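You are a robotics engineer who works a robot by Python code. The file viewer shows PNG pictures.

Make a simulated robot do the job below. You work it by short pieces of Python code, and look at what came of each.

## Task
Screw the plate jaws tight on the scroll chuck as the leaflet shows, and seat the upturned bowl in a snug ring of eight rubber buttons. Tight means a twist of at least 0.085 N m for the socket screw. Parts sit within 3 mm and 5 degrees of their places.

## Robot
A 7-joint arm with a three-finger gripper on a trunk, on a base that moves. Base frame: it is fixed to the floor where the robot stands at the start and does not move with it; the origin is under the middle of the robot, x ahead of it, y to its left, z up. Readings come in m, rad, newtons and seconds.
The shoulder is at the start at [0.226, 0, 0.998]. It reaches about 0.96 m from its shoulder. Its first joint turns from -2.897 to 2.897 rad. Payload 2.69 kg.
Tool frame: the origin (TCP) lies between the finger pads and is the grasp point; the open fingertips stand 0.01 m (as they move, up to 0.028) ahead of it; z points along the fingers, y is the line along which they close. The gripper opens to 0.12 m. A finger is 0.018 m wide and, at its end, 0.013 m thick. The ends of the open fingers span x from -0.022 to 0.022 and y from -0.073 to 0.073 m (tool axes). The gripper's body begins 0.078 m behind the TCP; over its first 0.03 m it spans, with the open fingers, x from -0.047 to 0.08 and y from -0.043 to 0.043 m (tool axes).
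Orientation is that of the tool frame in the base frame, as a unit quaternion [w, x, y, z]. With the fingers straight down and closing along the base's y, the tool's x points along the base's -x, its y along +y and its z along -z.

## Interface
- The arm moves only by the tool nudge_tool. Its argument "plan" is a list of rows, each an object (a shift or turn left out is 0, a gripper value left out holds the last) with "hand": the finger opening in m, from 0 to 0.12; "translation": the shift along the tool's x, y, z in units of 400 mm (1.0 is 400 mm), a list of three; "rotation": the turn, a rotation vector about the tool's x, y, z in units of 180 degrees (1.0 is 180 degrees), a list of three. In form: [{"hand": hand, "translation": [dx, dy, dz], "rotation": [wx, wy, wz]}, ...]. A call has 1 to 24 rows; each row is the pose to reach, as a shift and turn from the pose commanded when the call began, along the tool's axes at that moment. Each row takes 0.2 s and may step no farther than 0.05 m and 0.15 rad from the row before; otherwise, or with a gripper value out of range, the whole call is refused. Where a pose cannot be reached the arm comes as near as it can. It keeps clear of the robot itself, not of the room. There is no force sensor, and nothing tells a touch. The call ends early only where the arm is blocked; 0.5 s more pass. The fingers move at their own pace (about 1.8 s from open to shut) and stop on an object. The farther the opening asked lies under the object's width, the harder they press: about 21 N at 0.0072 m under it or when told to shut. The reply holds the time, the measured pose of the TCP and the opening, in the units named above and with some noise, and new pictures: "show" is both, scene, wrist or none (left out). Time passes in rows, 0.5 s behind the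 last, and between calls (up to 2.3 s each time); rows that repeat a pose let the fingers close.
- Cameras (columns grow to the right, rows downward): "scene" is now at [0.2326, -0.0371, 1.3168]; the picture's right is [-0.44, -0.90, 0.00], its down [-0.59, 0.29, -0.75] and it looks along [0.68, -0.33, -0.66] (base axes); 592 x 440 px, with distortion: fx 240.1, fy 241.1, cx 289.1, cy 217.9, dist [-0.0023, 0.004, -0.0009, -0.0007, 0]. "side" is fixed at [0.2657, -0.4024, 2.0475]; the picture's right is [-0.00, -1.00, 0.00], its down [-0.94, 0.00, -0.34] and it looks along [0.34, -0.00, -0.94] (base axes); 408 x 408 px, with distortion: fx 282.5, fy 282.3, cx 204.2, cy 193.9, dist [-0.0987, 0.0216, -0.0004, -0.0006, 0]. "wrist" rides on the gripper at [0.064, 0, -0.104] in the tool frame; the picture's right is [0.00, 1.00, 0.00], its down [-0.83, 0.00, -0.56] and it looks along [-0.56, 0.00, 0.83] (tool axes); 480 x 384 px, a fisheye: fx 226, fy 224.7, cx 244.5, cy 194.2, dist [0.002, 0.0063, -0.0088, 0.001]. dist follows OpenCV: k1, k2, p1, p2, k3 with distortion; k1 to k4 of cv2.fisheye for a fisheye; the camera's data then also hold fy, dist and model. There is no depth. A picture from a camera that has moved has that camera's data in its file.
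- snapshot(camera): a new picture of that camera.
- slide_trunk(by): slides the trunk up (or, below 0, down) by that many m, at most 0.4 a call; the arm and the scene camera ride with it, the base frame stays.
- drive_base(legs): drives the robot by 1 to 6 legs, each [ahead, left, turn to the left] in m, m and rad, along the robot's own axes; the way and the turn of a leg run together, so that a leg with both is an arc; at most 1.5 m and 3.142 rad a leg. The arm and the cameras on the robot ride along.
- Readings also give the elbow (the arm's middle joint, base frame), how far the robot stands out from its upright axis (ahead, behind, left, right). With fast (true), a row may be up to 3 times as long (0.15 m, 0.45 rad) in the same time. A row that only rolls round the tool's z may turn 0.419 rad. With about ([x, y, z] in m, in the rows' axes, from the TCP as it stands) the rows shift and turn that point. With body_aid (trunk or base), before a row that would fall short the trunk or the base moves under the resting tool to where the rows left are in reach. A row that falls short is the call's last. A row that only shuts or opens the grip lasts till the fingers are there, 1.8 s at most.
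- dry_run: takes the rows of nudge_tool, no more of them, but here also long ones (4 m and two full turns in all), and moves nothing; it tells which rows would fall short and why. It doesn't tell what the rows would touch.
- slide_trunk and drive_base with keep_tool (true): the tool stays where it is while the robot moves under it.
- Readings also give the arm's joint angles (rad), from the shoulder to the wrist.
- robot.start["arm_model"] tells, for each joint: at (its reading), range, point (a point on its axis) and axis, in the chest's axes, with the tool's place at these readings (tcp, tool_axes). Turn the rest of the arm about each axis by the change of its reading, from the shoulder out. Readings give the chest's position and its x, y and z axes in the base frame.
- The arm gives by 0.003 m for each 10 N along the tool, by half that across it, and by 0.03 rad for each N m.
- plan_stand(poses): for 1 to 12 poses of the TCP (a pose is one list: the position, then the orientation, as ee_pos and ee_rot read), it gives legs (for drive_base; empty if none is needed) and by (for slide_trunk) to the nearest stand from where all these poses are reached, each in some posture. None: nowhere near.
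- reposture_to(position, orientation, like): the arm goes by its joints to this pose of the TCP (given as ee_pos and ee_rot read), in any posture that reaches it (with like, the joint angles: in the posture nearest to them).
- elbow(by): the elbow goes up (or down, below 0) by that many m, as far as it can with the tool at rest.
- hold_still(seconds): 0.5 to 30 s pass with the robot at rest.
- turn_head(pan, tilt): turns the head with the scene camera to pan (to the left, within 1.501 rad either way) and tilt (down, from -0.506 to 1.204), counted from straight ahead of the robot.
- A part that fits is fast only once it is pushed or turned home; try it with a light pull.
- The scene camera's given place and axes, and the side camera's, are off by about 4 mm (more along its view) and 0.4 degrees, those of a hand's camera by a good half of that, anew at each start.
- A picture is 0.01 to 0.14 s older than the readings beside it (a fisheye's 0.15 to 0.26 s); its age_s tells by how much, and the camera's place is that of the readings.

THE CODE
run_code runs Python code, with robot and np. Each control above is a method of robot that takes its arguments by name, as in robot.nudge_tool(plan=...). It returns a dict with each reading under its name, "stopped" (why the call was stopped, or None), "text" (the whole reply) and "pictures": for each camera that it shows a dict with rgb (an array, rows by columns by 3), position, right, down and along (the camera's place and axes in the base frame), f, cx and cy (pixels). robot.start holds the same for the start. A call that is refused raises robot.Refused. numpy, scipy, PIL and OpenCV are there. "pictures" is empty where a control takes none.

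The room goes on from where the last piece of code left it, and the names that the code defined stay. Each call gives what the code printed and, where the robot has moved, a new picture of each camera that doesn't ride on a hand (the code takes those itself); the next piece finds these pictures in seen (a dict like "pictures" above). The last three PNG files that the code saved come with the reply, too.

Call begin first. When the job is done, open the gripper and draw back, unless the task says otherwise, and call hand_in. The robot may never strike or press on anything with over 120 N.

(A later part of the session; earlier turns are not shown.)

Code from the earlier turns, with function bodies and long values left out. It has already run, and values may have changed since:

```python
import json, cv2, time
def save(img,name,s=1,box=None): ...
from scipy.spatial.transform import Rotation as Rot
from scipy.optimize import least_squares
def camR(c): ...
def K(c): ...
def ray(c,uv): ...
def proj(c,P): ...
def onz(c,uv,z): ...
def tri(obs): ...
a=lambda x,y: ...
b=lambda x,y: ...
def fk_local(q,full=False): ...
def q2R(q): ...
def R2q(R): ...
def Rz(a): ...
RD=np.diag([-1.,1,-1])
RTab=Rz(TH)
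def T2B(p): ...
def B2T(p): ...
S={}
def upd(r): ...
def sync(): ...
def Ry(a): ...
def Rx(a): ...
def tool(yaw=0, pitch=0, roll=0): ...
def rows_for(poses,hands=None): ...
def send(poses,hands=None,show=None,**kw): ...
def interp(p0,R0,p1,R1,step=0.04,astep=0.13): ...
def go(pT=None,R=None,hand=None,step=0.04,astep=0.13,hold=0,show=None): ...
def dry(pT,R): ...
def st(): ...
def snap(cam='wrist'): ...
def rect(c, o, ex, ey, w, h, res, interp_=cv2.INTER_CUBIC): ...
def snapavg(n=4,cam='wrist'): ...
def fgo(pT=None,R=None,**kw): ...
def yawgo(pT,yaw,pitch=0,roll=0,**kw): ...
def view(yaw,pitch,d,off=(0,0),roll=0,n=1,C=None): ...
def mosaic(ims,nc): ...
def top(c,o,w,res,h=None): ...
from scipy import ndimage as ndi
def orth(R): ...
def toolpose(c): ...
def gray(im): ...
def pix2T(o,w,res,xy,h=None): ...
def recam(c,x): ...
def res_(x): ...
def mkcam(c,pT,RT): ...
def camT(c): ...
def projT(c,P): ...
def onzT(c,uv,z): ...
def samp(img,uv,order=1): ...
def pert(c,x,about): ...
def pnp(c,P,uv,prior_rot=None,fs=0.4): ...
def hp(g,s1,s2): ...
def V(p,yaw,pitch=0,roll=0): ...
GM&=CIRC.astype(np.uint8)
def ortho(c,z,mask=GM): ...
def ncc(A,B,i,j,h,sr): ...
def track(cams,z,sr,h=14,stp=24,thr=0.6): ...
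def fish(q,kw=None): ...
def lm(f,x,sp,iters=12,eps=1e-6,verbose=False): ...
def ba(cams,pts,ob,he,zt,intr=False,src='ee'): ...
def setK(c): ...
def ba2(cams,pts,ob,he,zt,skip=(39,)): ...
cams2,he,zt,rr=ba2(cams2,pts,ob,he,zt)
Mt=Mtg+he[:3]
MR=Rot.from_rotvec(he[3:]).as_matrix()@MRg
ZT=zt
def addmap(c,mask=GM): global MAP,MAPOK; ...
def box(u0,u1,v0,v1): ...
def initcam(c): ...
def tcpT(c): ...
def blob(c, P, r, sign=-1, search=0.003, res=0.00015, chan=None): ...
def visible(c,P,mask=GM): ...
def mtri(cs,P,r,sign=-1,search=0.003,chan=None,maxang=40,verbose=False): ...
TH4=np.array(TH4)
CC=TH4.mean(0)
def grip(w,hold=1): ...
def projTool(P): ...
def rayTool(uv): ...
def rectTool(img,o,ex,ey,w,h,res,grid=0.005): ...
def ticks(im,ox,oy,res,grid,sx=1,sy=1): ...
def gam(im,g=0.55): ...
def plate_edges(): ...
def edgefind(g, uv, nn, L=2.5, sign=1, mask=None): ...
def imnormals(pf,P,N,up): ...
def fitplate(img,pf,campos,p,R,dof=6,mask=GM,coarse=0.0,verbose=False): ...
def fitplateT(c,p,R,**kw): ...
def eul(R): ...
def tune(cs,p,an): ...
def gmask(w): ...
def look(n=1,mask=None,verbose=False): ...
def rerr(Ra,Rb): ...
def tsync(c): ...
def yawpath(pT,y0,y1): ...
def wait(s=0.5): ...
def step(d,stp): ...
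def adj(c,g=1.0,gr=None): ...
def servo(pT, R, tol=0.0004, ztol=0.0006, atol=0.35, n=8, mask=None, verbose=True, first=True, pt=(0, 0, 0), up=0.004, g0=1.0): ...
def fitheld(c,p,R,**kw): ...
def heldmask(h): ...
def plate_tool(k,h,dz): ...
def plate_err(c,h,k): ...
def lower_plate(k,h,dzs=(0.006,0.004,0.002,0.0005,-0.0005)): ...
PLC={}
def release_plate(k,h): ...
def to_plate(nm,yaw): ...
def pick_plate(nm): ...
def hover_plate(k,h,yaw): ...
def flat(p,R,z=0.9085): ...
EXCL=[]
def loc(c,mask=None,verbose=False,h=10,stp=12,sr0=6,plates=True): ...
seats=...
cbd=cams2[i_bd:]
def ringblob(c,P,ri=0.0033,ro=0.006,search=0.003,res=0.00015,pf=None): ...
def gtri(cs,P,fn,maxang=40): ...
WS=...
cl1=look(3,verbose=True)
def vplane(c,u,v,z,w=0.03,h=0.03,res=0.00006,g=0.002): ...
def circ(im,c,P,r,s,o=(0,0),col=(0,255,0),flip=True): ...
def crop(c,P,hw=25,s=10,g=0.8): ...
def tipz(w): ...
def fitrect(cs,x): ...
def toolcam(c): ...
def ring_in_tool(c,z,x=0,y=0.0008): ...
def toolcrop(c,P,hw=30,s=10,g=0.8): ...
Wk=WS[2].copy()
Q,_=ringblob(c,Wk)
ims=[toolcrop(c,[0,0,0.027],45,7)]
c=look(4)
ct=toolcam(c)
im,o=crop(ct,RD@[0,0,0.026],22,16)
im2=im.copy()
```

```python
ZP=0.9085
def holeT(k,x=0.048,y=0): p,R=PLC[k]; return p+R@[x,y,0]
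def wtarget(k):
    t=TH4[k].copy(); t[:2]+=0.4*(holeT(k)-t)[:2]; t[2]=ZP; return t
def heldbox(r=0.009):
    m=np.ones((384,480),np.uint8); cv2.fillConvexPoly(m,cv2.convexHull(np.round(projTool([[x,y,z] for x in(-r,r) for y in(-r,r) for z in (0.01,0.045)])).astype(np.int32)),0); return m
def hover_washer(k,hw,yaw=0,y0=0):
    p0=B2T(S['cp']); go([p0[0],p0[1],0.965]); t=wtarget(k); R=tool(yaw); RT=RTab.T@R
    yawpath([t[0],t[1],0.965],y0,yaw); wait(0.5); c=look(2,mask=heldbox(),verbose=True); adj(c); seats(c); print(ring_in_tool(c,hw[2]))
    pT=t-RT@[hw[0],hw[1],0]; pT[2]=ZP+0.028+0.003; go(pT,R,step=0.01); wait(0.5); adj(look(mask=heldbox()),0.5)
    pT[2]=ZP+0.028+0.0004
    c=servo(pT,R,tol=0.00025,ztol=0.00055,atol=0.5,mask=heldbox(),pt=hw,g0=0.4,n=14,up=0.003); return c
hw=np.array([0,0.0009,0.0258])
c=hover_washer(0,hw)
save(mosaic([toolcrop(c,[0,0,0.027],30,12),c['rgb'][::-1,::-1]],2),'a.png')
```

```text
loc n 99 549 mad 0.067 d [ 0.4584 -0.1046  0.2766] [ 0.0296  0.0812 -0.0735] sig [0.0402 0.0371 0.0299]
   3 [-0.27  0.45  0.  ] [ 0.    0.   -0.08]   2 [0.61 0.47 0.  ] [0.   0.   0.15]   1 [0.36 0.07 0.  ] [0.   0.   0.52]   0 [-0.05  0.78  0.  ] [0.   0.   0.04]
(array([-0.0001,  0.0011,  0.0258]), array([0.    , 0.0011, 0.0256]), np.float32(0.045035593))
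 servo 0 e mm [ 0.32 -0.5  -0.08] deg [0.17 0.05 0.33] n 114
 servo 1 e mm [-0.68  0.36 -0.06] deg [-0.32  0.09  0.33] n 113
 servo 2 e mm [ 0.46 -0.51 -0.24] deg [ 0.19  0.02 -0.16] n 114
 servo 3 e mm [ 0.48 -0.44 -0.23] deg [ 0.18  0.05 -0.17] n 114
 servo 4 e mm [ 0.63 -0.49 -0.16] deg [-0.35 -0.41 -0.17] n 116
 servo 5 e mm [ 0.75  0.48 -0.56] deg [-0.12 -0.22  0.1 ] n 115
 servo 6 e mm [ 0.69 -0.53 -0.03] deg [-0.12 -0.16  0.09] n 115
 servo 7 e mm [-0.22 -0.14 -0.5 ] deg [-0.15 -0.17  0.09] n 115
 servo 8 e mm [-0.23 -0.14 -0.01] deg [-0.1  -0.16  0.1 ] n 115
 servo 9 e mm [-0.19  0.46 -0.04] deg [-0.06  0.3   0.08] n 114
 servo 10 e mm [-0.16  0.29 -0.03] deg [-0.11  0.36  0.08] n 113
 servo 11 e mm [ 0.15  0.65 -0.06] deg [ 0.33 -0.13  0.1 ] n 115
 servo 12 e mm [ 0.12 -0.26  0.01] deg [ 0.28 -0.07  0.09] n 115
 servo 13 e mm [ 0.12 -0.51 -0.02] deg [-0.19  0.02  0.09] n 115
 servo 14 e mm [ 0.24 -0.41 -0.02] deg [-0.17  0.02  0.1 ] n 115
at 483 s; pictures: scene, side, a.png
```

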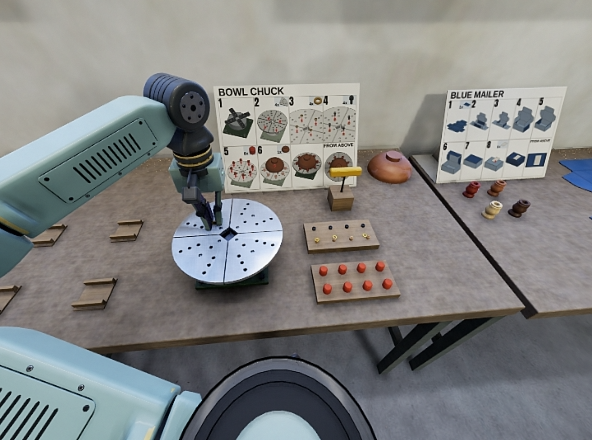

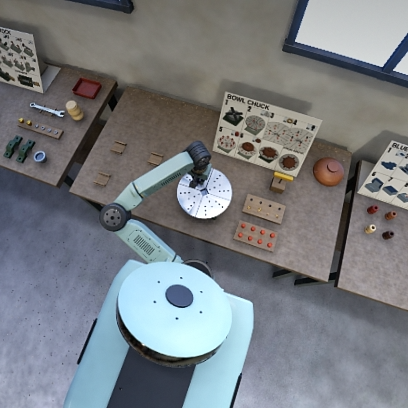

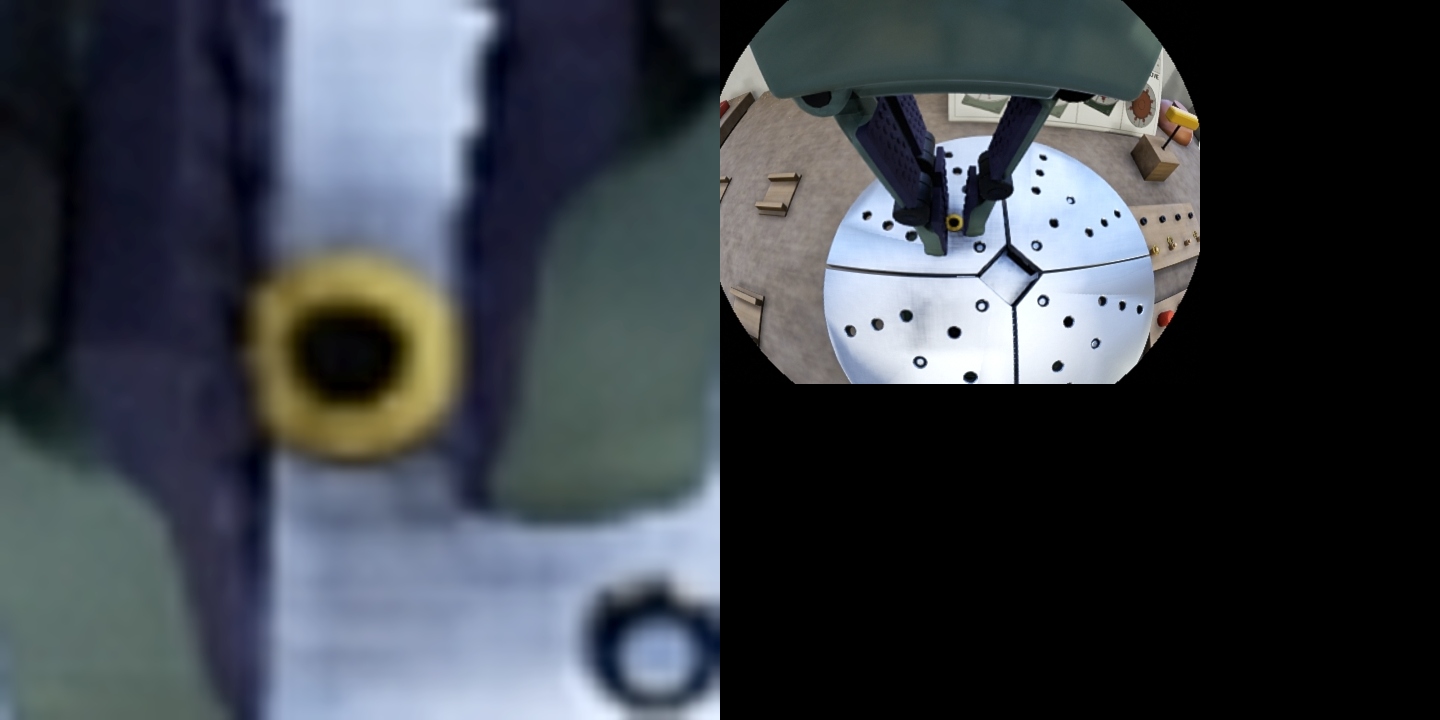

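```python
def pincheck(c,maxang=28):
    out=[]
    for k in range(4):
        e=(TH4[k]-CC)/np.linalg.norm(TH4[k]-CC)
        for rr_ in (0.026,0.074):
            P=CC+e*rr_+[0,0,0.0051]; d=camT(c)[0]-P; an=np.degrees(np.arccos(d[2]/np.linalg.norm(d)))
            if visible(c,P,c['mask']) and an<maxang:
                Q,s_=blob(c,P,0.0019,1,0.001); out.append(Q-P); print('  pin',k,rr_,round(an),np.round((Q-P)[:2]*1e3,2),round(float(s_)))
    return out
c=look(4,mask=heldbox(),verbose=True); pincheck(c)
def fine(tgt,pt,tol=0.0002,n=8,mask=None,maxtilt=1.6,Rn=None,verbose=True,c=None):
    # bring tool point pt over tgt (u,v) by grid steps, then by small tilts
    pt=np.array(pt,float); L=pt[2]
    for i in range(n+1):
        if c is None: wait(0.5); c=look(mask=mask)
        P=c['T']+c['TR']@pt; e=np.r_[np.array(tgt)[:2]-P[:2],0]; RT=RTab.T@Rn
        tl=rerr(c['TR'],RT)
        if verbose: print(' fine',i,'e',np.round(e[:2]*1e3,2),'z %.2f'%(P[2]*1e3),'tilt',np.round(tl,2),'n',c['n'])
        c['ok']=np.linalg.norm(e)<tol; c['P']=P; c['e']=e
        if c['ok'] or i==n: return c
        e0=np.r_[(np.array(tgt)[:2]-(c['T']+RT@pt)[:2]),0]   # error if the hand were upright
        if np.linalg.norm(e0)>min(0.00078,np.radians(maxtilt)*L):
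            dR=RTab@RT@c['TR'].T@RTab.T
            send([(S['cp']+T2B(e0*0.8),dR@S['cR'])])
        else:
            w=np.array([e[1],-e[0],0])/L
            send([(S['cp'],Rot.from_rotvec(T2B(w)).as_matrix()@S['cR'])])
        c=None
c=fine(wtarget(0),hw,Rn=tool(0),mask=heldbox())
```

```text
loc n 65 501 mad 0.061 d [-0.2854  0.4412 -0.4031] [-0.0369  0.015   0.0177] sig [0.0371 0.0374 0.044 ]
  pin 0 0.026 20 [0.59 0.24] 52
  pin 1 0.026 8 [0.24 0.15] 88
  pin 1 0.074 13 [-0.12  0.39] 86
  pin 2 0.026 21 [ 0.45 -0.21] 81
  pin 3 0.026 27 [ 0.54 -0.25] 63
 fine 0 e [ 0.23 -0.42] z 911.13 tilt [ 0.17 -0.02 -0.1 ] n 115
 fine 1 e [-0.08 -0.42] z 911.27 tilt [-0.73 -0.27  0.4 ] n 115
 fine 2 e [0.   0.02] z 911.15 tilt [-0.08 -0.23 -0.14] n 115
at 485 s; pictures: scene, side
```

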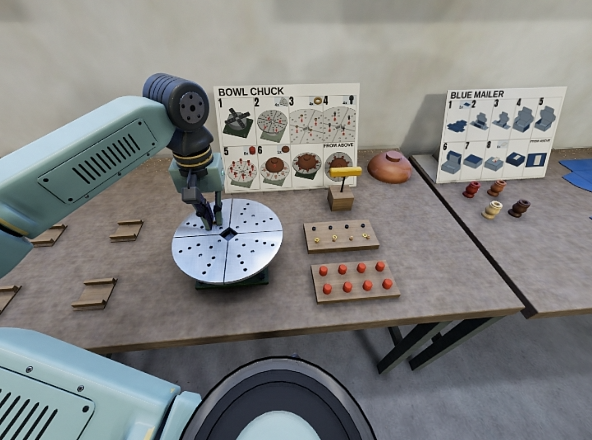

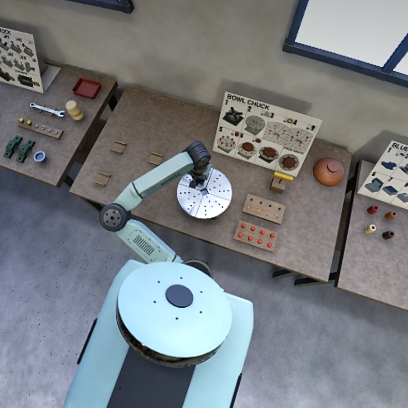

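```python
WP={}
def release_washer(k,yaw=0):
    grip(0.016,3); wait(0.5); c=look(2); P=wtarget(k)+[0,0,0.0012]; print('after opening',(ringblob(c,P)[0]-P)*1e3)
    go(B2T(S['cp'])+[0,0,0.006],step=0.002); 
    t=wtarget(k); RT=RTab.T@tool(yaw); go(t+[0,0,0.05]-RT@[0.055,0,0],tool(yaw),hand=0.05,step=0.02); wait(1)
    c=look(3,verbose=True); adj(c,0.6); Q,s_=ringblob(c,P,search=0.005); WP[k]=Q; print('washer - thread',(Q-TH4[k])[:2]*1e3,'- hole',(Q-holeT(k))[:2]*1e3,s_)
    return c
c=release_washer(0)
save(mosaic([crop(c,WP[0],24,14)[0],c['rgb'][::-1,::-1]],2),'a.png')
```

```text
after opening [ 0.056  -0.0335  0.    ]
loc n 144 443 mad 0.064 d [-0.2264  0.2531 -0.0828] [-0.0008  0.0404  0.0572] sig [0.0389 0.0369 0.0203]
washer - thread [0.1822 0.5025] - hole [ 0.0417 -0.1581] 0.052523013
at 490 s; pictures: scene, side, a.png
```

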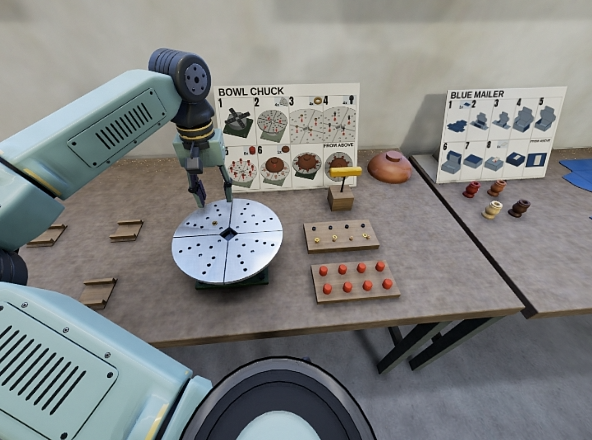

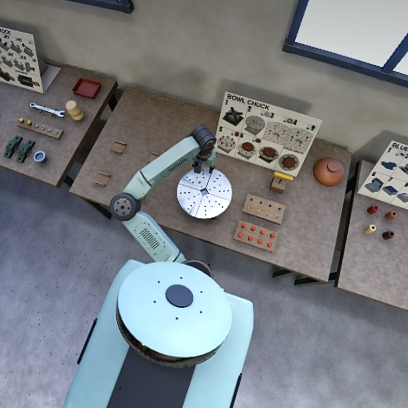

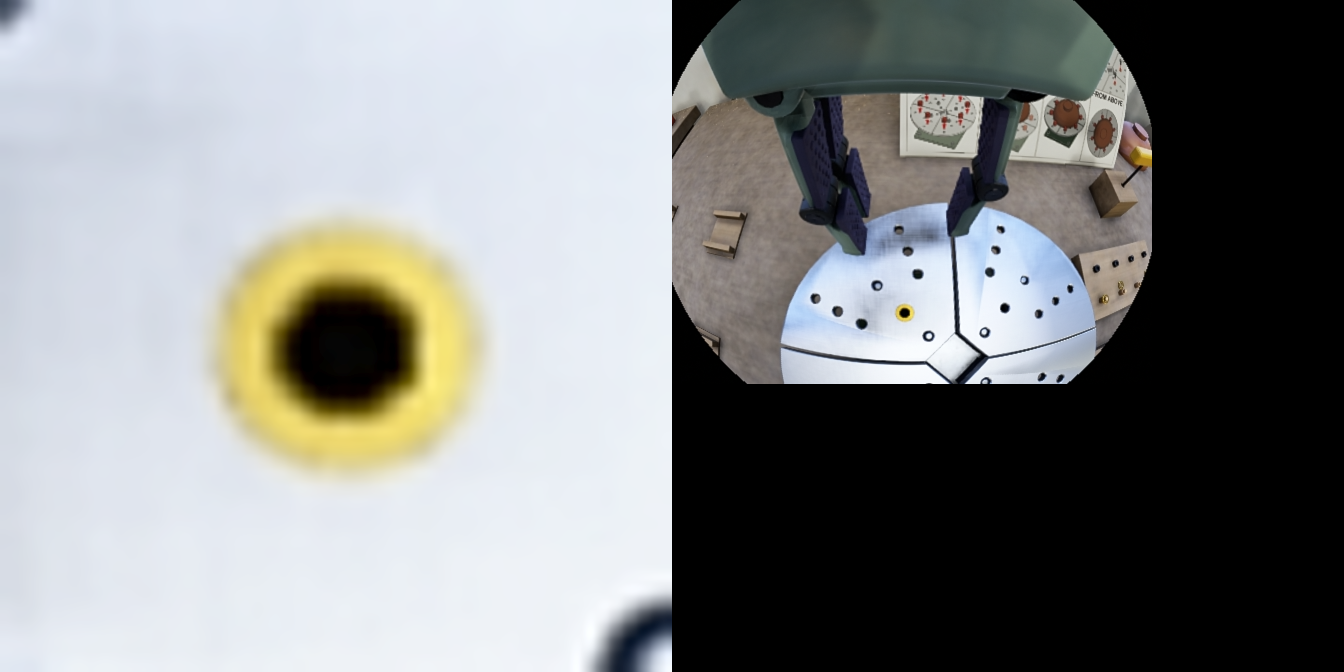

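```python
EXCL.append((wtarget(0),0.008,0.009))
def held_check(z=0.026):
    wait(0.5); c=look(3); q,q0,s_=ring_in_tool(c,z); print('w',S['w'],'ring',q*1e3,q0*1e3,s_)
    ct=toolcam(c); im,o=crop(ct,RD@[0,0,z],22,14); im2=im.copy()
    for r_ in (0.006,0.0032): circ(im2,ct,RD@q,r_,14,o)
    return c,q,q0,mosaic([im,im2],2)
Wk=WS[0].copy(); Wk[2]=0.8460
go([Wk[0],Wk[1],0.965],tool(0),hand=0.022); go([Wk[0],Wk[1]-0.0008,0.895],tool(0)); wait(0.5); c=look(2); adj(c)
Q,_=ringblob(c,Wk); print(Q*1e3); ims=[crop(c,Q,22,14)[0]]
c=servo([Q[0],Q[1]-0.0008,0.8721],tool(0),tol=0.0007,ztol=0.0004,g0=0.5)
grip(0.013,2); grip(0.0075,3); wait(0.5); print(S['w'])
go(B2T(S['cp'])+[0,0,0.008],step=0.002); go(B2T(S['cp'])+[0,0,0.03],step=0.015)
c,q,q0,im=held_check(); save(mosaic([ims[0],im],1),'a.png')
```

```text
[ 802.7139 -352.6744  846.    ]
 servo 0 e mm [-1.03  1.89 -0.14] deg [-0.42 -0.33  0.15] n 106
 servo 1 e mm [-0.01  0.81 -0.08] deg [0.16 0.17 0.18] n 103
 servo 2 e mm [ 0.06  0.59 -0.45] deg [0.16 0.15 0.17] n 105
 servo 3 e mm [0.07 0.54 0.  ] deg [0.16 0.16 0.17] n 104
0.0056
w 0.0066 ring [-2.6026  1.3966 26.    ] [ 0.      1.3532 20.7588] 6.850734e-07
at 503 s; pictures: scene, side, a.png
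```

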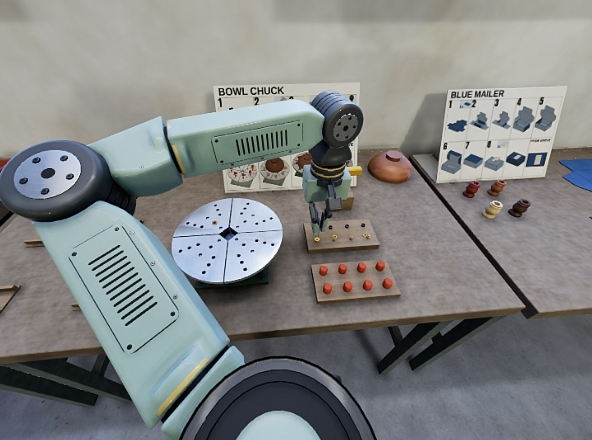

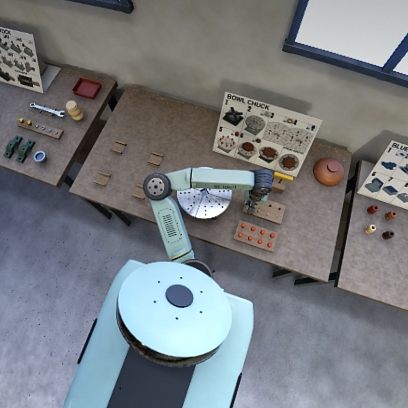

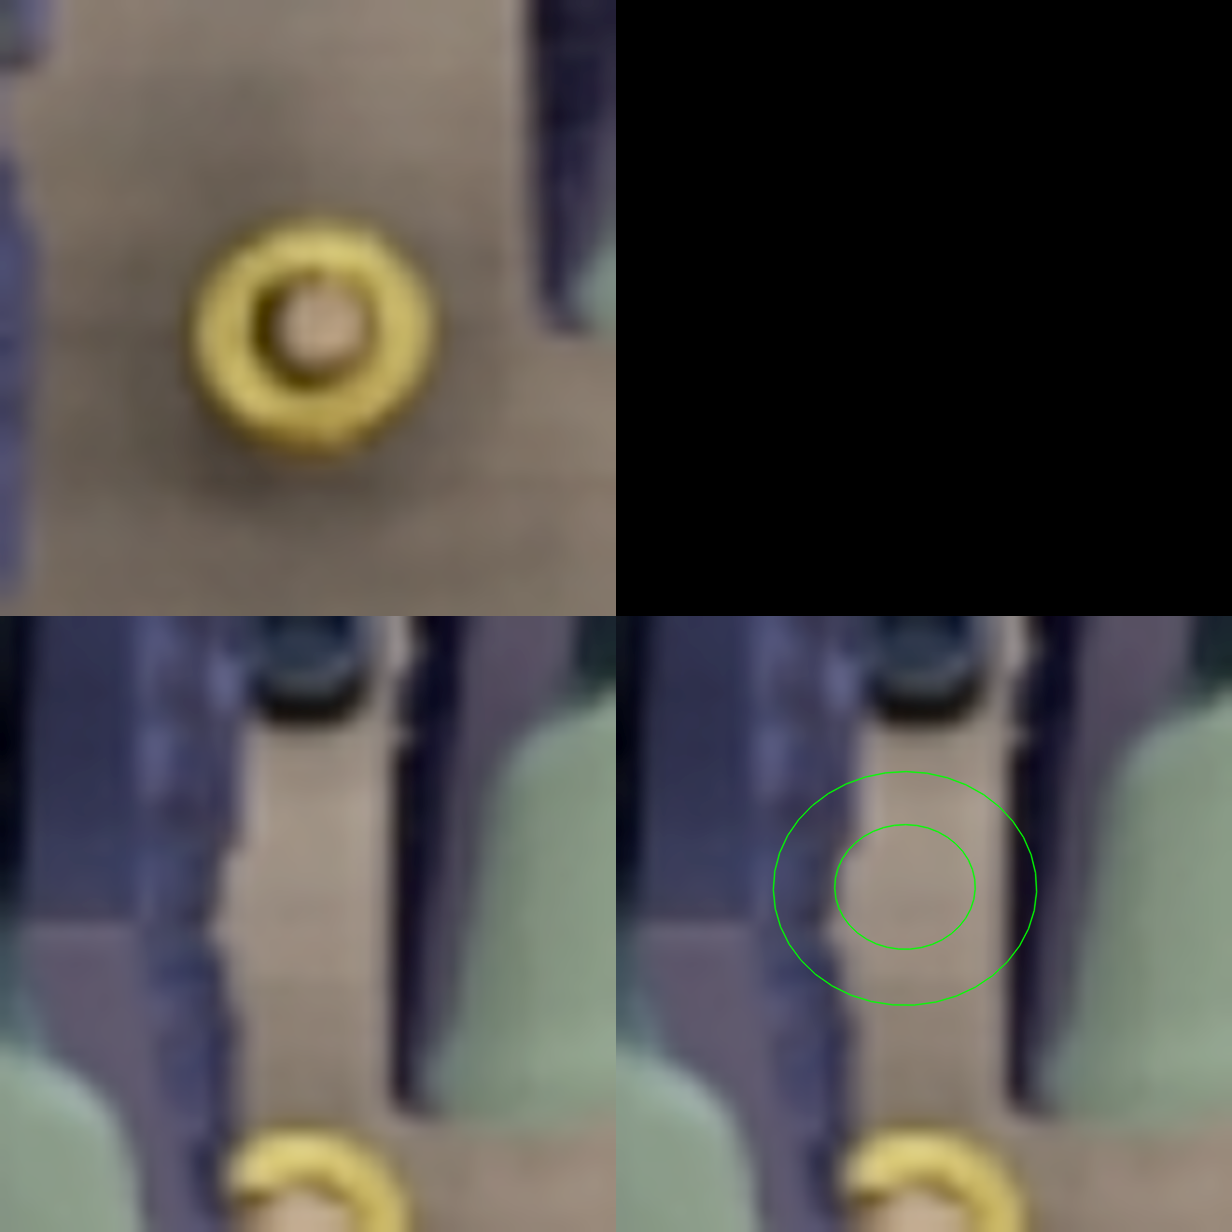

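```python
go([0.80,-0.3527,0.91],tool(0),hand=0.05); grip(0.05,2)
vs=[]
for p,y,pt in [([0.785,-0.3527,0.893],0,30),([0.83,-0.3527,0.895],0,0),([0.80,-0.365,0.897],90,25),([0.80,-0.365,0.897],45,10)]:
    go(p,tool(y,pt)); wait(0.6); c=look(3); adj(c); vs.append(c)
Wn=gtri(vs,[0.8018,-0.3527,0.8455],lambda c,P,s:ringblob(c,P,search=s),maxang=60)
ims=[]
for c in vs:
    im,o=crop(c,Wn,20,10); ims.append(im.copy())
for c in vs:
    im,o=crop(c,Wn,20,10)
    for r_ in (0.006,0.0032): circ(im,c,Wn,r_,10,o)
    ims.append(im)
save(mosaic(ims,4),'a.png')
W3=gtri(cbd+[cl1],WS[2],lambda c,P,s:ringblob(c,P,search=s),maxang=60)
```

```text
[ 801.48 -352.71  846.44] 4 mad 0.15
[ 801.41 -440.54  844.85] 10 mad 0.31
at 514 s; pictures: scene, side, a.png
```

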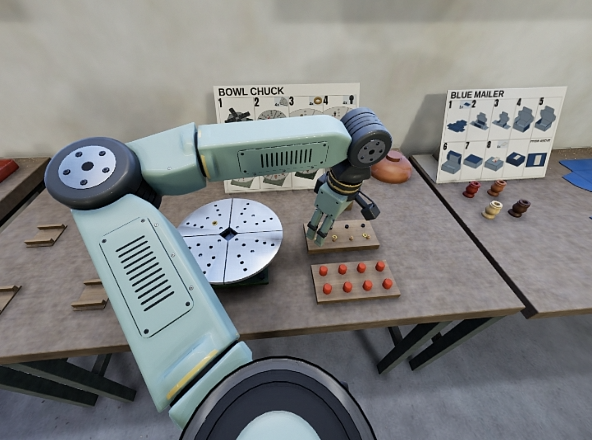

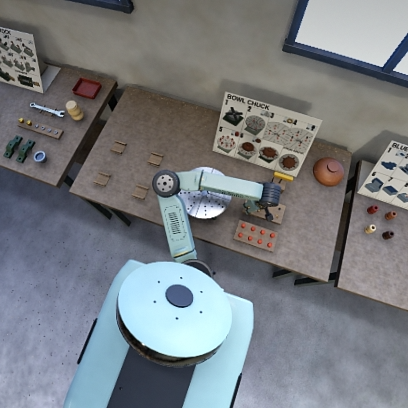

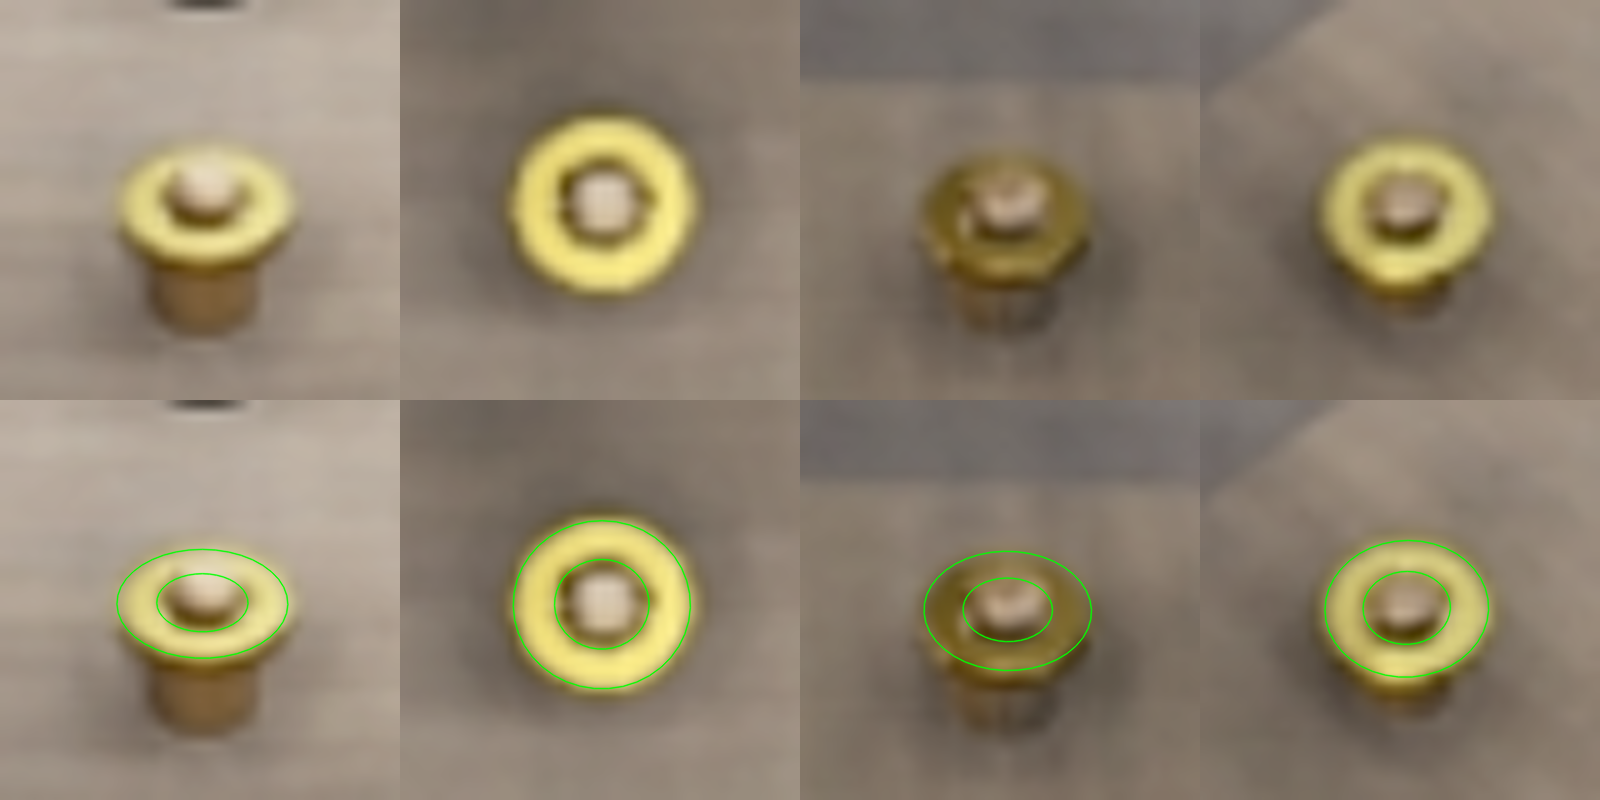

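```python
Q=Wn
go([Q[0],Q[1]-0.0009,0.895],tool(0),hand=0.020); grip(0.020,2); wait(0.5); adj(look())
c=servo([Q[0],Q[1]-0.0009,0.8717],tool(0),tol=0.0007,ztol=0.0004,g0=0.5)
c=fine(Q,[0,0.0009,0.0255],tol=0.0003,Rn=tool(0),c=c)
ims=[toolcrop(c,[0,0,0.027],30,8)]
for w in (0.013,0.0075):
    grip(w,3); wait(0.5); c=look(2); print(S['w'],c['T']*1e3); ims.append(toolcrop(c,[0,0,0.027],30,8))
save(mosaic(ims,3),'b.png')
if S['w']>0.009:
    go(B2T(S['cp'])+[0,0,0.008],step=0.002); go(B2T(S['cp'])+[0,0,0.03],tool(0),step=0.015)
    c,q,q0,im=held_check(0.0255); save(im,'a.png')
```

```text
servo 0 e mm [ 1.57  0.53 -0.08] deg [ 0.22 -0.04 -0.16] n 100
 servo 1 e mm [-0.05 -0.72  0.75] deg [ 0.21 -0.05  0.35] n 98
 servo 2 e mm [-0.02 -0.65 -0.39] deg [ 0.23 -0.03  0.35] n 101
 fine 0 e [-0.01 -0.55] z 846.59 tilt [-0.23  0.03 -0.35] n 101
 fine 1 e [-0.04 -0.29] z 846.73 tilt [-1.23  0.12  0.14] n 106
0.0129 [ 802.0143 -352.9232  872.335 ]
0.0052 [ 801.6995 -352.4499  873.7584]
at 525 s; pictures: scene, side, b.png
```

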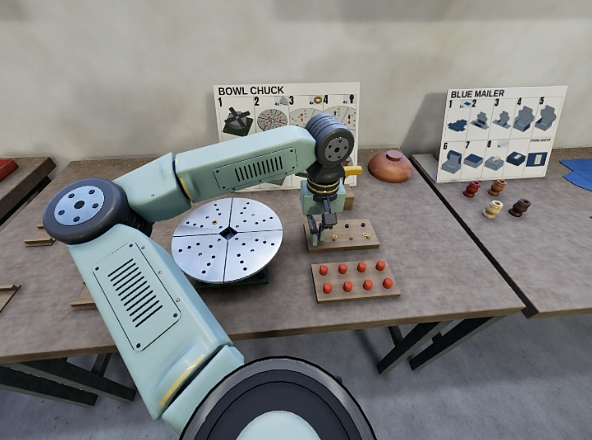

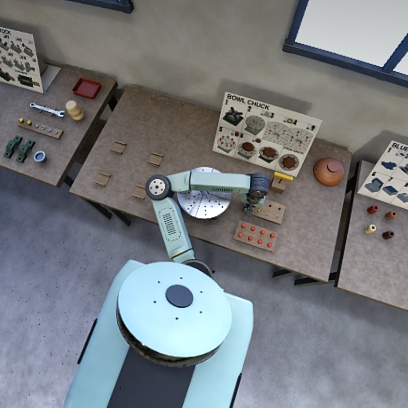

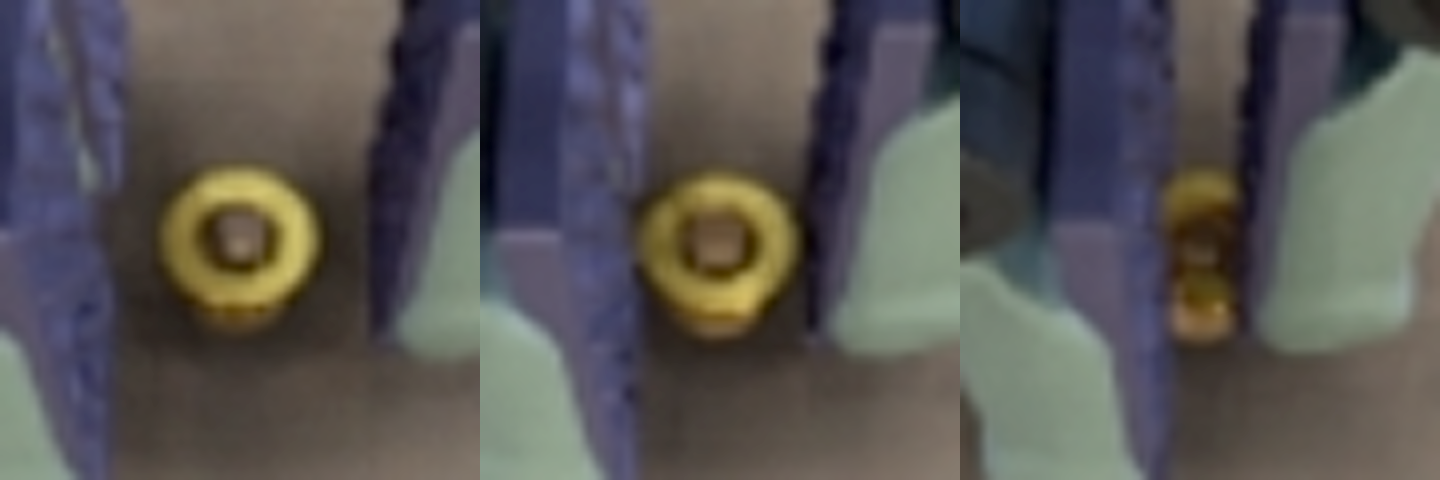

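```python
go(B2T(S['cp'])+[0,0,0.004],tool(0),step=0.002); grip(0.020,3); wait(0.5); c=look(2); adj(c,0.7); ims=[toolcrop(c,[0,0,0.027],30,8)]
c=servo([Q[0],Q[1]-0.0009,0.8711],tool(0),tol=0.0006,ztol=0.0004,g0=0.5)
for w in (0.013,0.0085):
    grip(w,3); wait(0.5); c=look(2); print(S['w'],c['T']*1e3); ims.append(toolcrop(c,[0,0,0.027],30,8))
save(mosaic(ims,3),'b.png')
if S['w']>0.009:
    zz=c['T'][2]-0.8461
    go(B2T(S['cp'])+[0,0,0.008],step=0.002); go(B2T(S['cp'])+[0,0,0.03],tool(0),step=0.015)
    c,q,q0,im=held_check(zz); save(im,'a.png')
```

```text
servo 0 e mm [-0.11  0.33  0.12] deg [-0.13 -0.01 -0.15] n 100
0.0125 [ 801.5732 -354.0654  871.1548]
0.0092 [ 801.593  -354.0709  871.0448]
w 0.0092 ring [ 2.2513  4.2413 24.9448] [ 0.      4.3894 29.8082] 0.000111126064
at 534 s; pictures: scene, side, b.png, a.png
```

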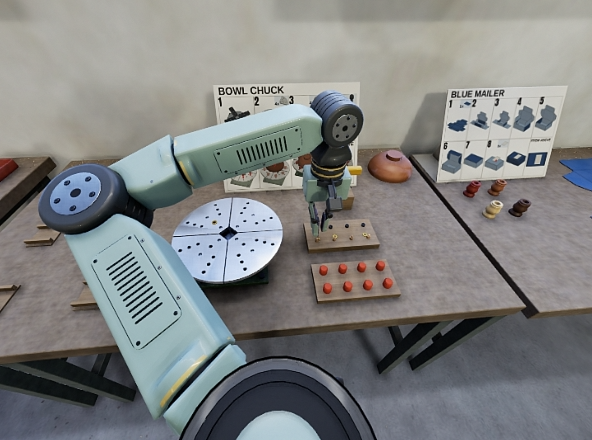

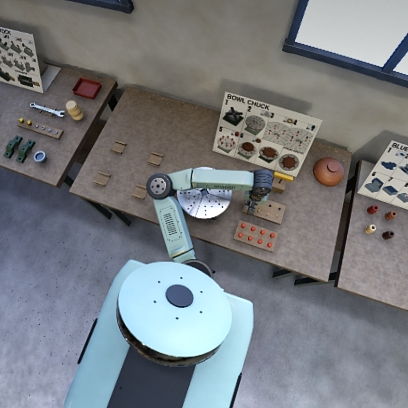

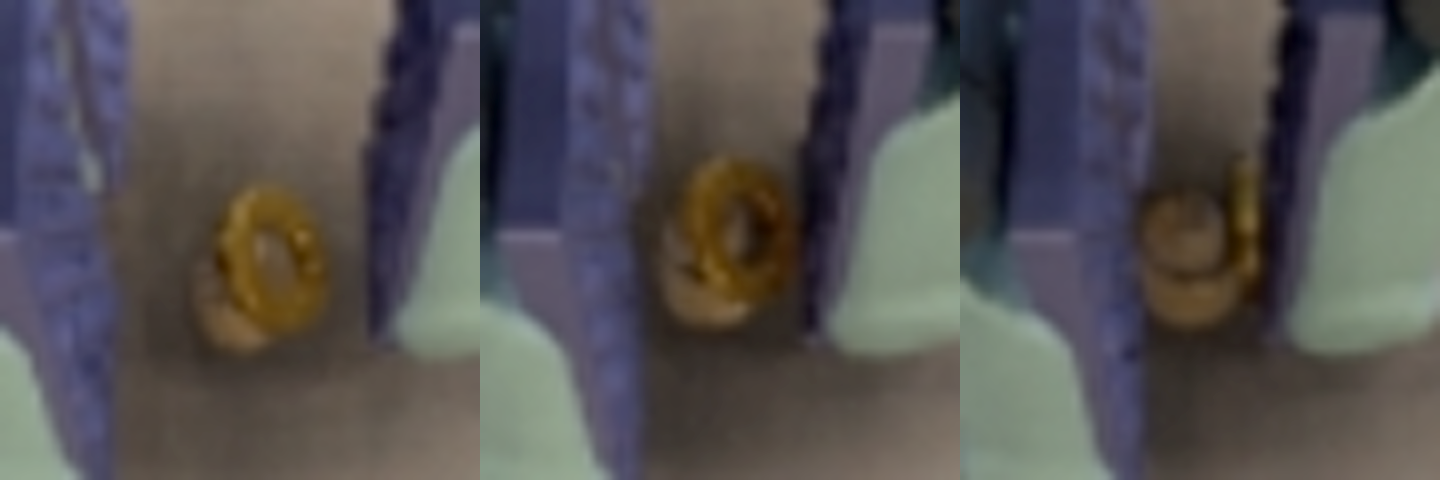

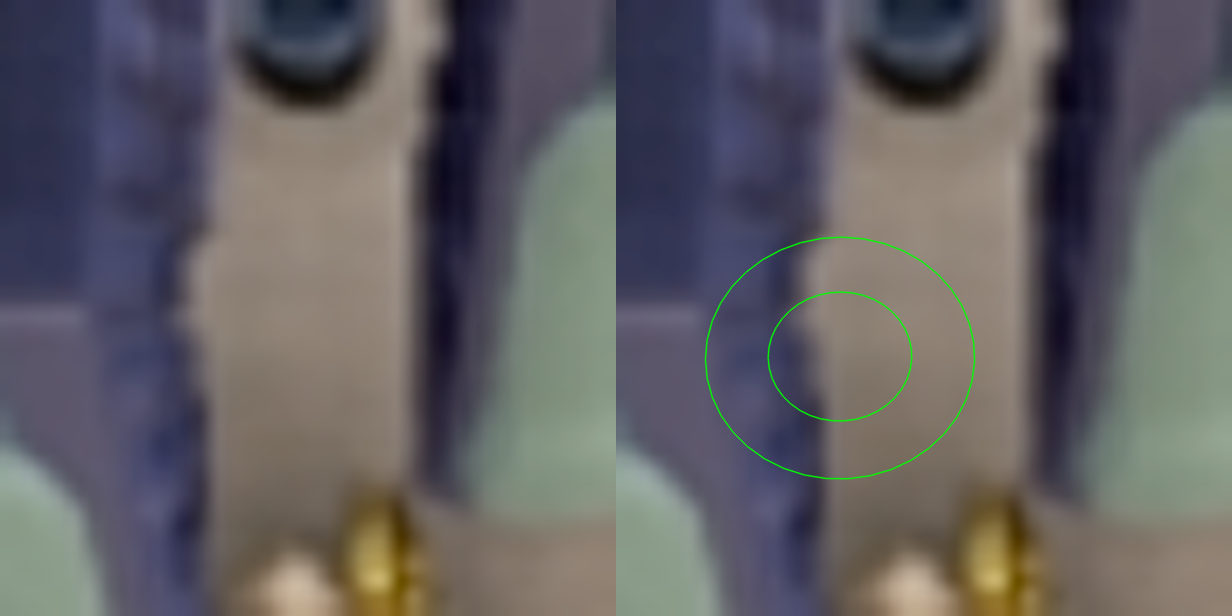

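```python
go([0.80,-0.3527,0.91],tool(0)); grip(0.05,2)
def orbit(P,views,n=3,hw=22,s=9):
    vs=[]
    for p,y,pt in views:
        go(p,tool(y,pt)); wait(0.6); c=look(n); adj(c); vs.append(c)
    return vs,[crop(c,P,hw,s)[0] for c in vs]
vs,ims=orbit([0.8015,-0.354,0.844],[([0.785,-0.3527,0.893],0,30),([0.83,-0.3527,0.895],0,0),([0.80,-0.365,0.897],90,25),([0.80,-0.365,0.897],45,10)])
save(mosaic(ims,4),'a.png')
```

```text
at 546 s; pictures: scene, side, a.png
```

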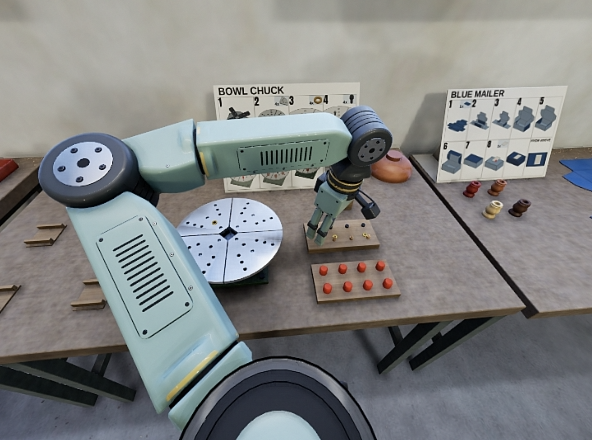

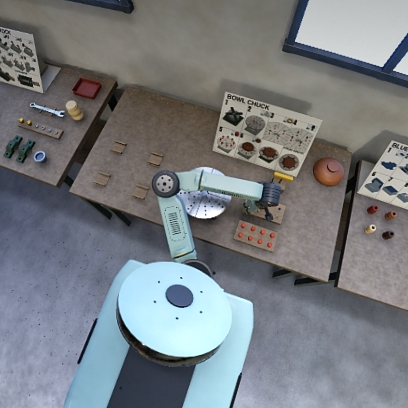

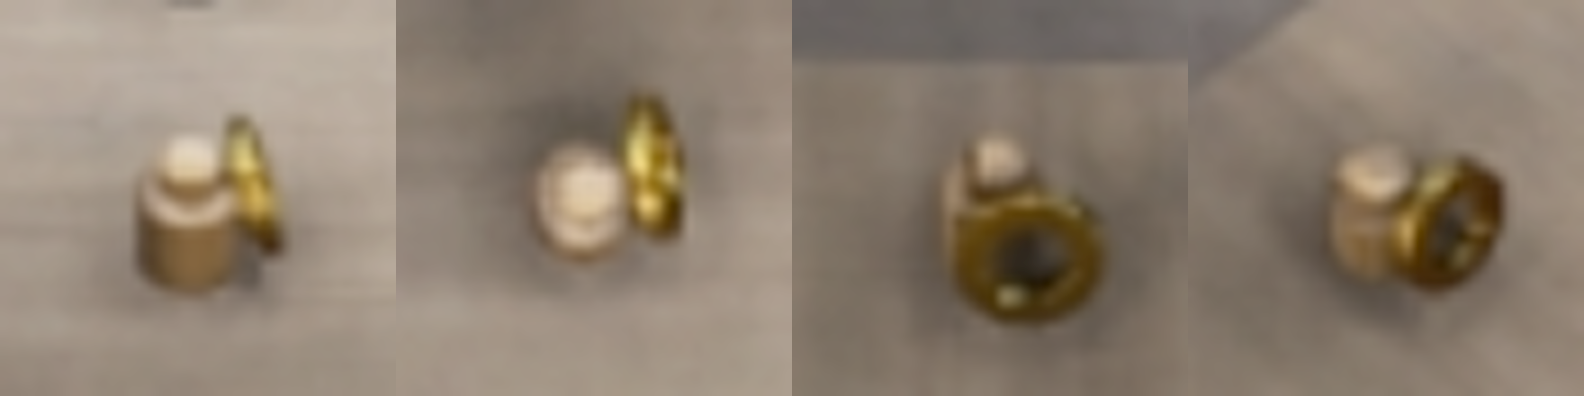

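```python
ZB=0.8365
Q=WS[1].copy(); Q[2]=ZB+0.0012; yw=162.8; R=tool(yw); RT=RTab.T@R
go([0.80,-0.38,0.92],tool(60),hand=0.017); go([Q[0],Q[1],0.90],tool(yw)); grip(0.017,2); wait(0.5); c=look(3); adj(c)
Q2,_=ringblob(c,Q); print(Q*1e3,Q2*1e3); ims=[crop(c,Q,30,8)[0]]
pT=Q-RT@[0,0.0009,0]; pT[2]=ZB+0.0284+0.005
c=servo(pT,R,tol=0.0007,ztol=0.001,g0=0.5)
pT[2]=ZB+0.0284+0.001
c=servo(pT,R,tol=0.0005,ztol=0.0006,atol=0.3,g0=0.4,n=10); ims.append(toolcrop(c,[0,0,0.027],30,8))
go(B2T(S['cp'])-[0,0,0.0018],step=0.001); wait(0.5); c=look(2); print(S['w'],(c['T']-pT)*1e3,(c['T'][2]-ZB)*1e3,rerr(c['TR'],RT)); ims.append(toolcrop(c,[0,0,0.027],30,8))
save(mosaic(ims,3),'a.png')
```

```text
[ 811.805 -400.964  837.7  ] [ 812.0306 -401.1832  837.7   ]
 servo 0 e mm [ 1.98 -0.23 -1.04] deg [-0.17 -0.13 -0.08] n 219
 servo 1 e mm [ 0.24 -0.52  0.2 ] deg [ 0.09  0.08 -0.05] n 218
 servo 0 e mm [ 0.15 -0.5   0.07] deg [ 0.09  0.1  -0.06] n 204
 servo 1 e mm [-0.54  0.7  -0.17] deg [ 0.08  0.1  -0.06] n 210
 servo 2 e mm [-0.11 -0.54  0.44] deg [ 0.08  0.14 -0.06] n 205
 servo 3 e mm [ 0.15  0.45 -0.11] deg [ 0.09  0.11 -0.05] n 206
0.0172 [-0.0785 -0.4606 -0.4829] 28.917128282053504 [-0.0261 -0.1138  0.0527]
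at 560 s; pictures: scene, side, a.png
```

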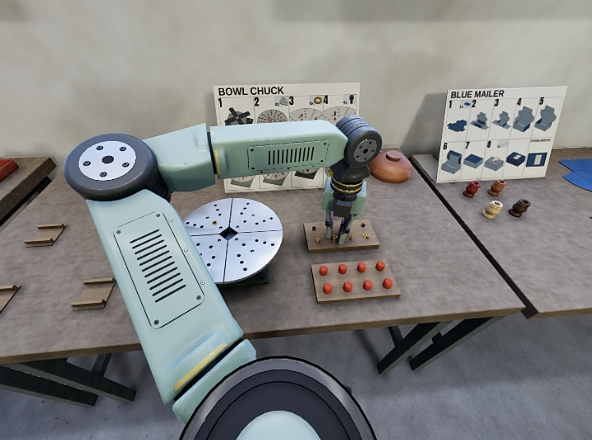

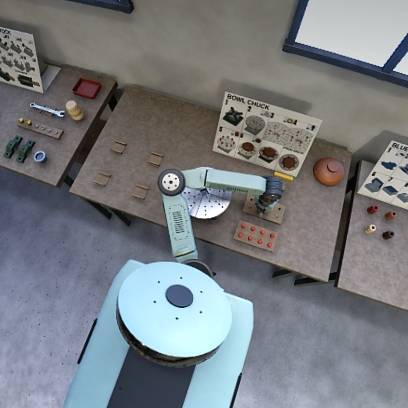

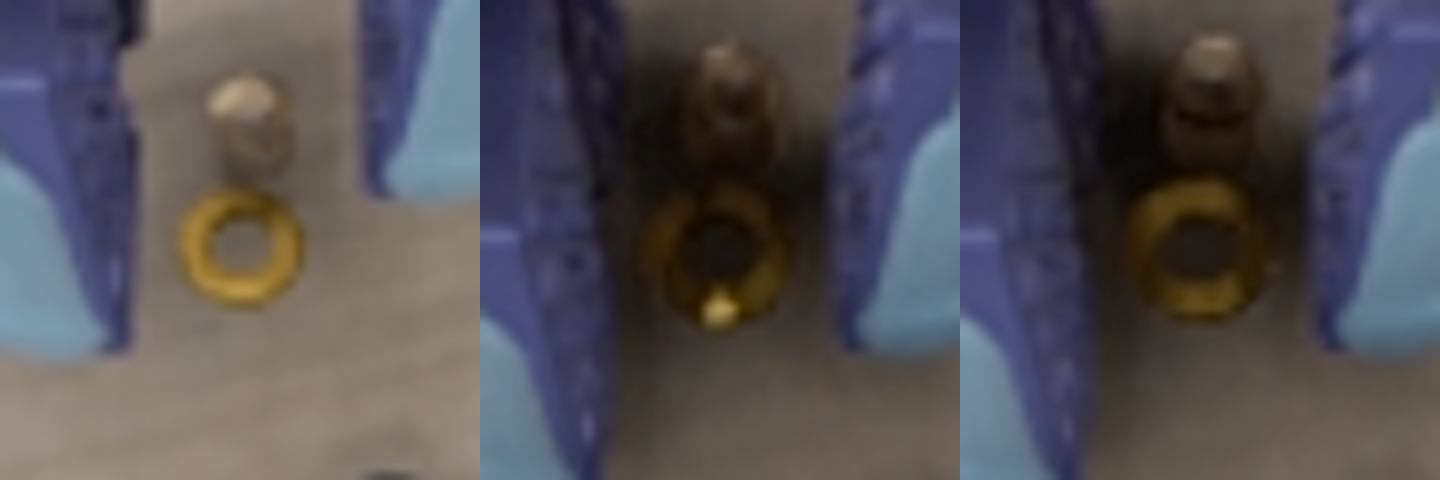

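```python
ims=[]
for w in (0.0130,0.0092):
    grip(w,3); wait(0.5); c=look(3); print(S['w'],(c['T']-pT)*1e3,(c['T'][2]-ZB)*1e3,rerr(c['TR'],RT)); ims.append(toolcrop(c,[0,0,0.027],24,14,0.6))
save(mosaic(ims,2),'a.png')
```

```text
0.0115 [-0.2139  0.3777 -0.961 ] 28.438992337609047 [ 0.0102 -0.0577 -0.2368]
0.0084 [-0.3101  0.2232 -0.4358] 28.964227542419785 [ 0.0224 -0.1236 -0.2293]
at 563 s; pictures: scene, side, a.png
```

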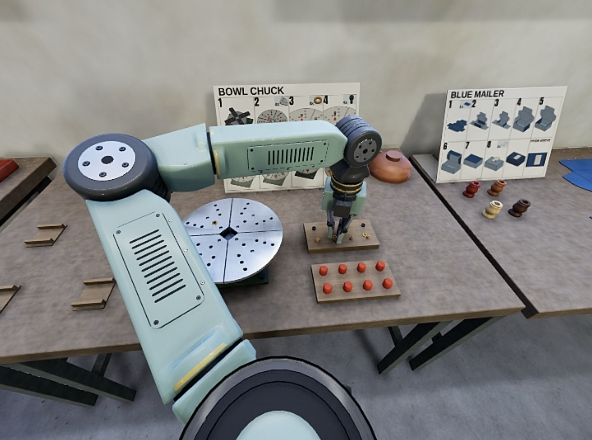

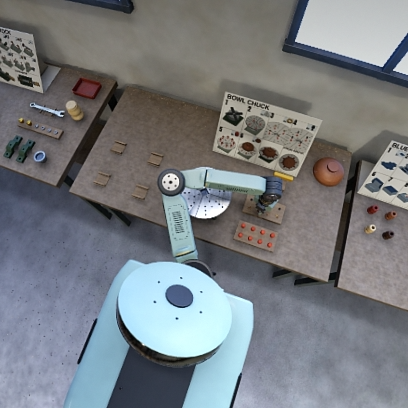

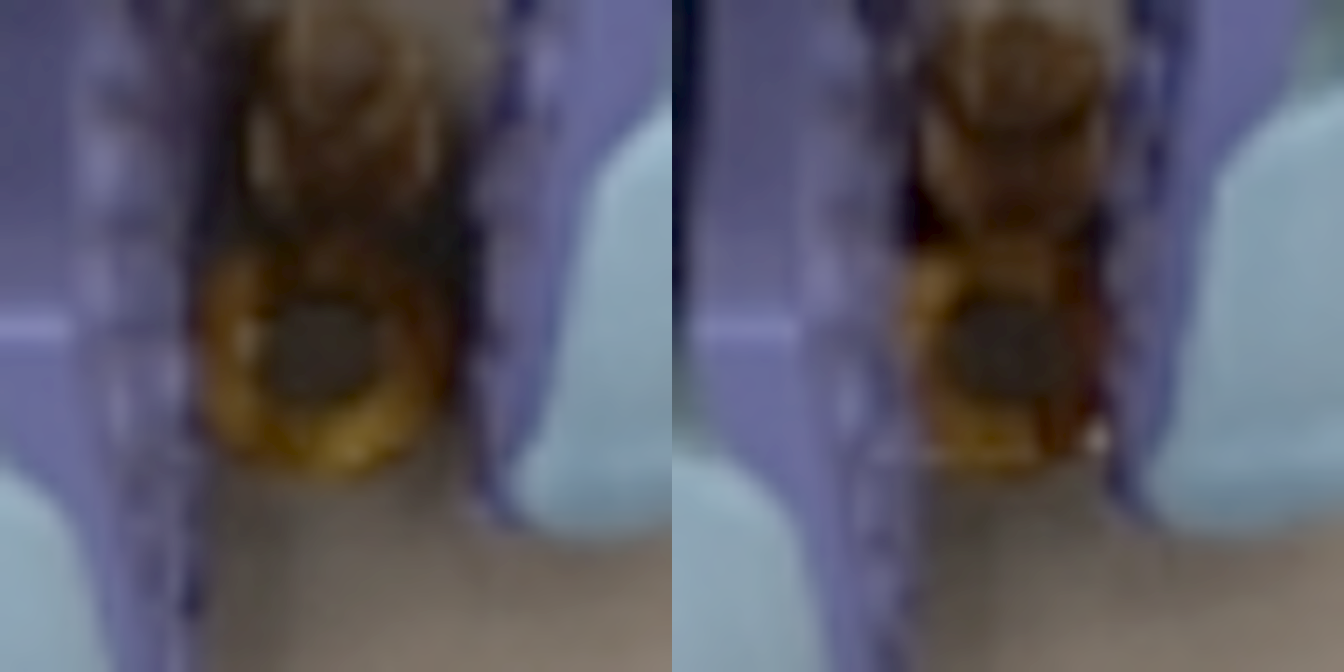

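```python
go(B2T(S['cp'])+[0,0,0.006],step=0.001); wait(0.5); c=look(3); print(S['w'],(c['T']-pT)*1e3,(c['T'][2]-ZB)*1e3); ims=[toolcrop(c,[0,0,0.027],24,10,0.6)]
print(ring_in_tool(c,0.027))
save(mosaic(ims,2),'a.png')
```

```text
0.008 [ 0.9299 -0.4127  3.2754] 32.67544686591428
(array([0.0011, 0.001 , 0.027 ]), array([0.    , 0.001 , 0.0295]), np.float32(0.023805816))
at 565 s; pictures: scene, side, a.png
```

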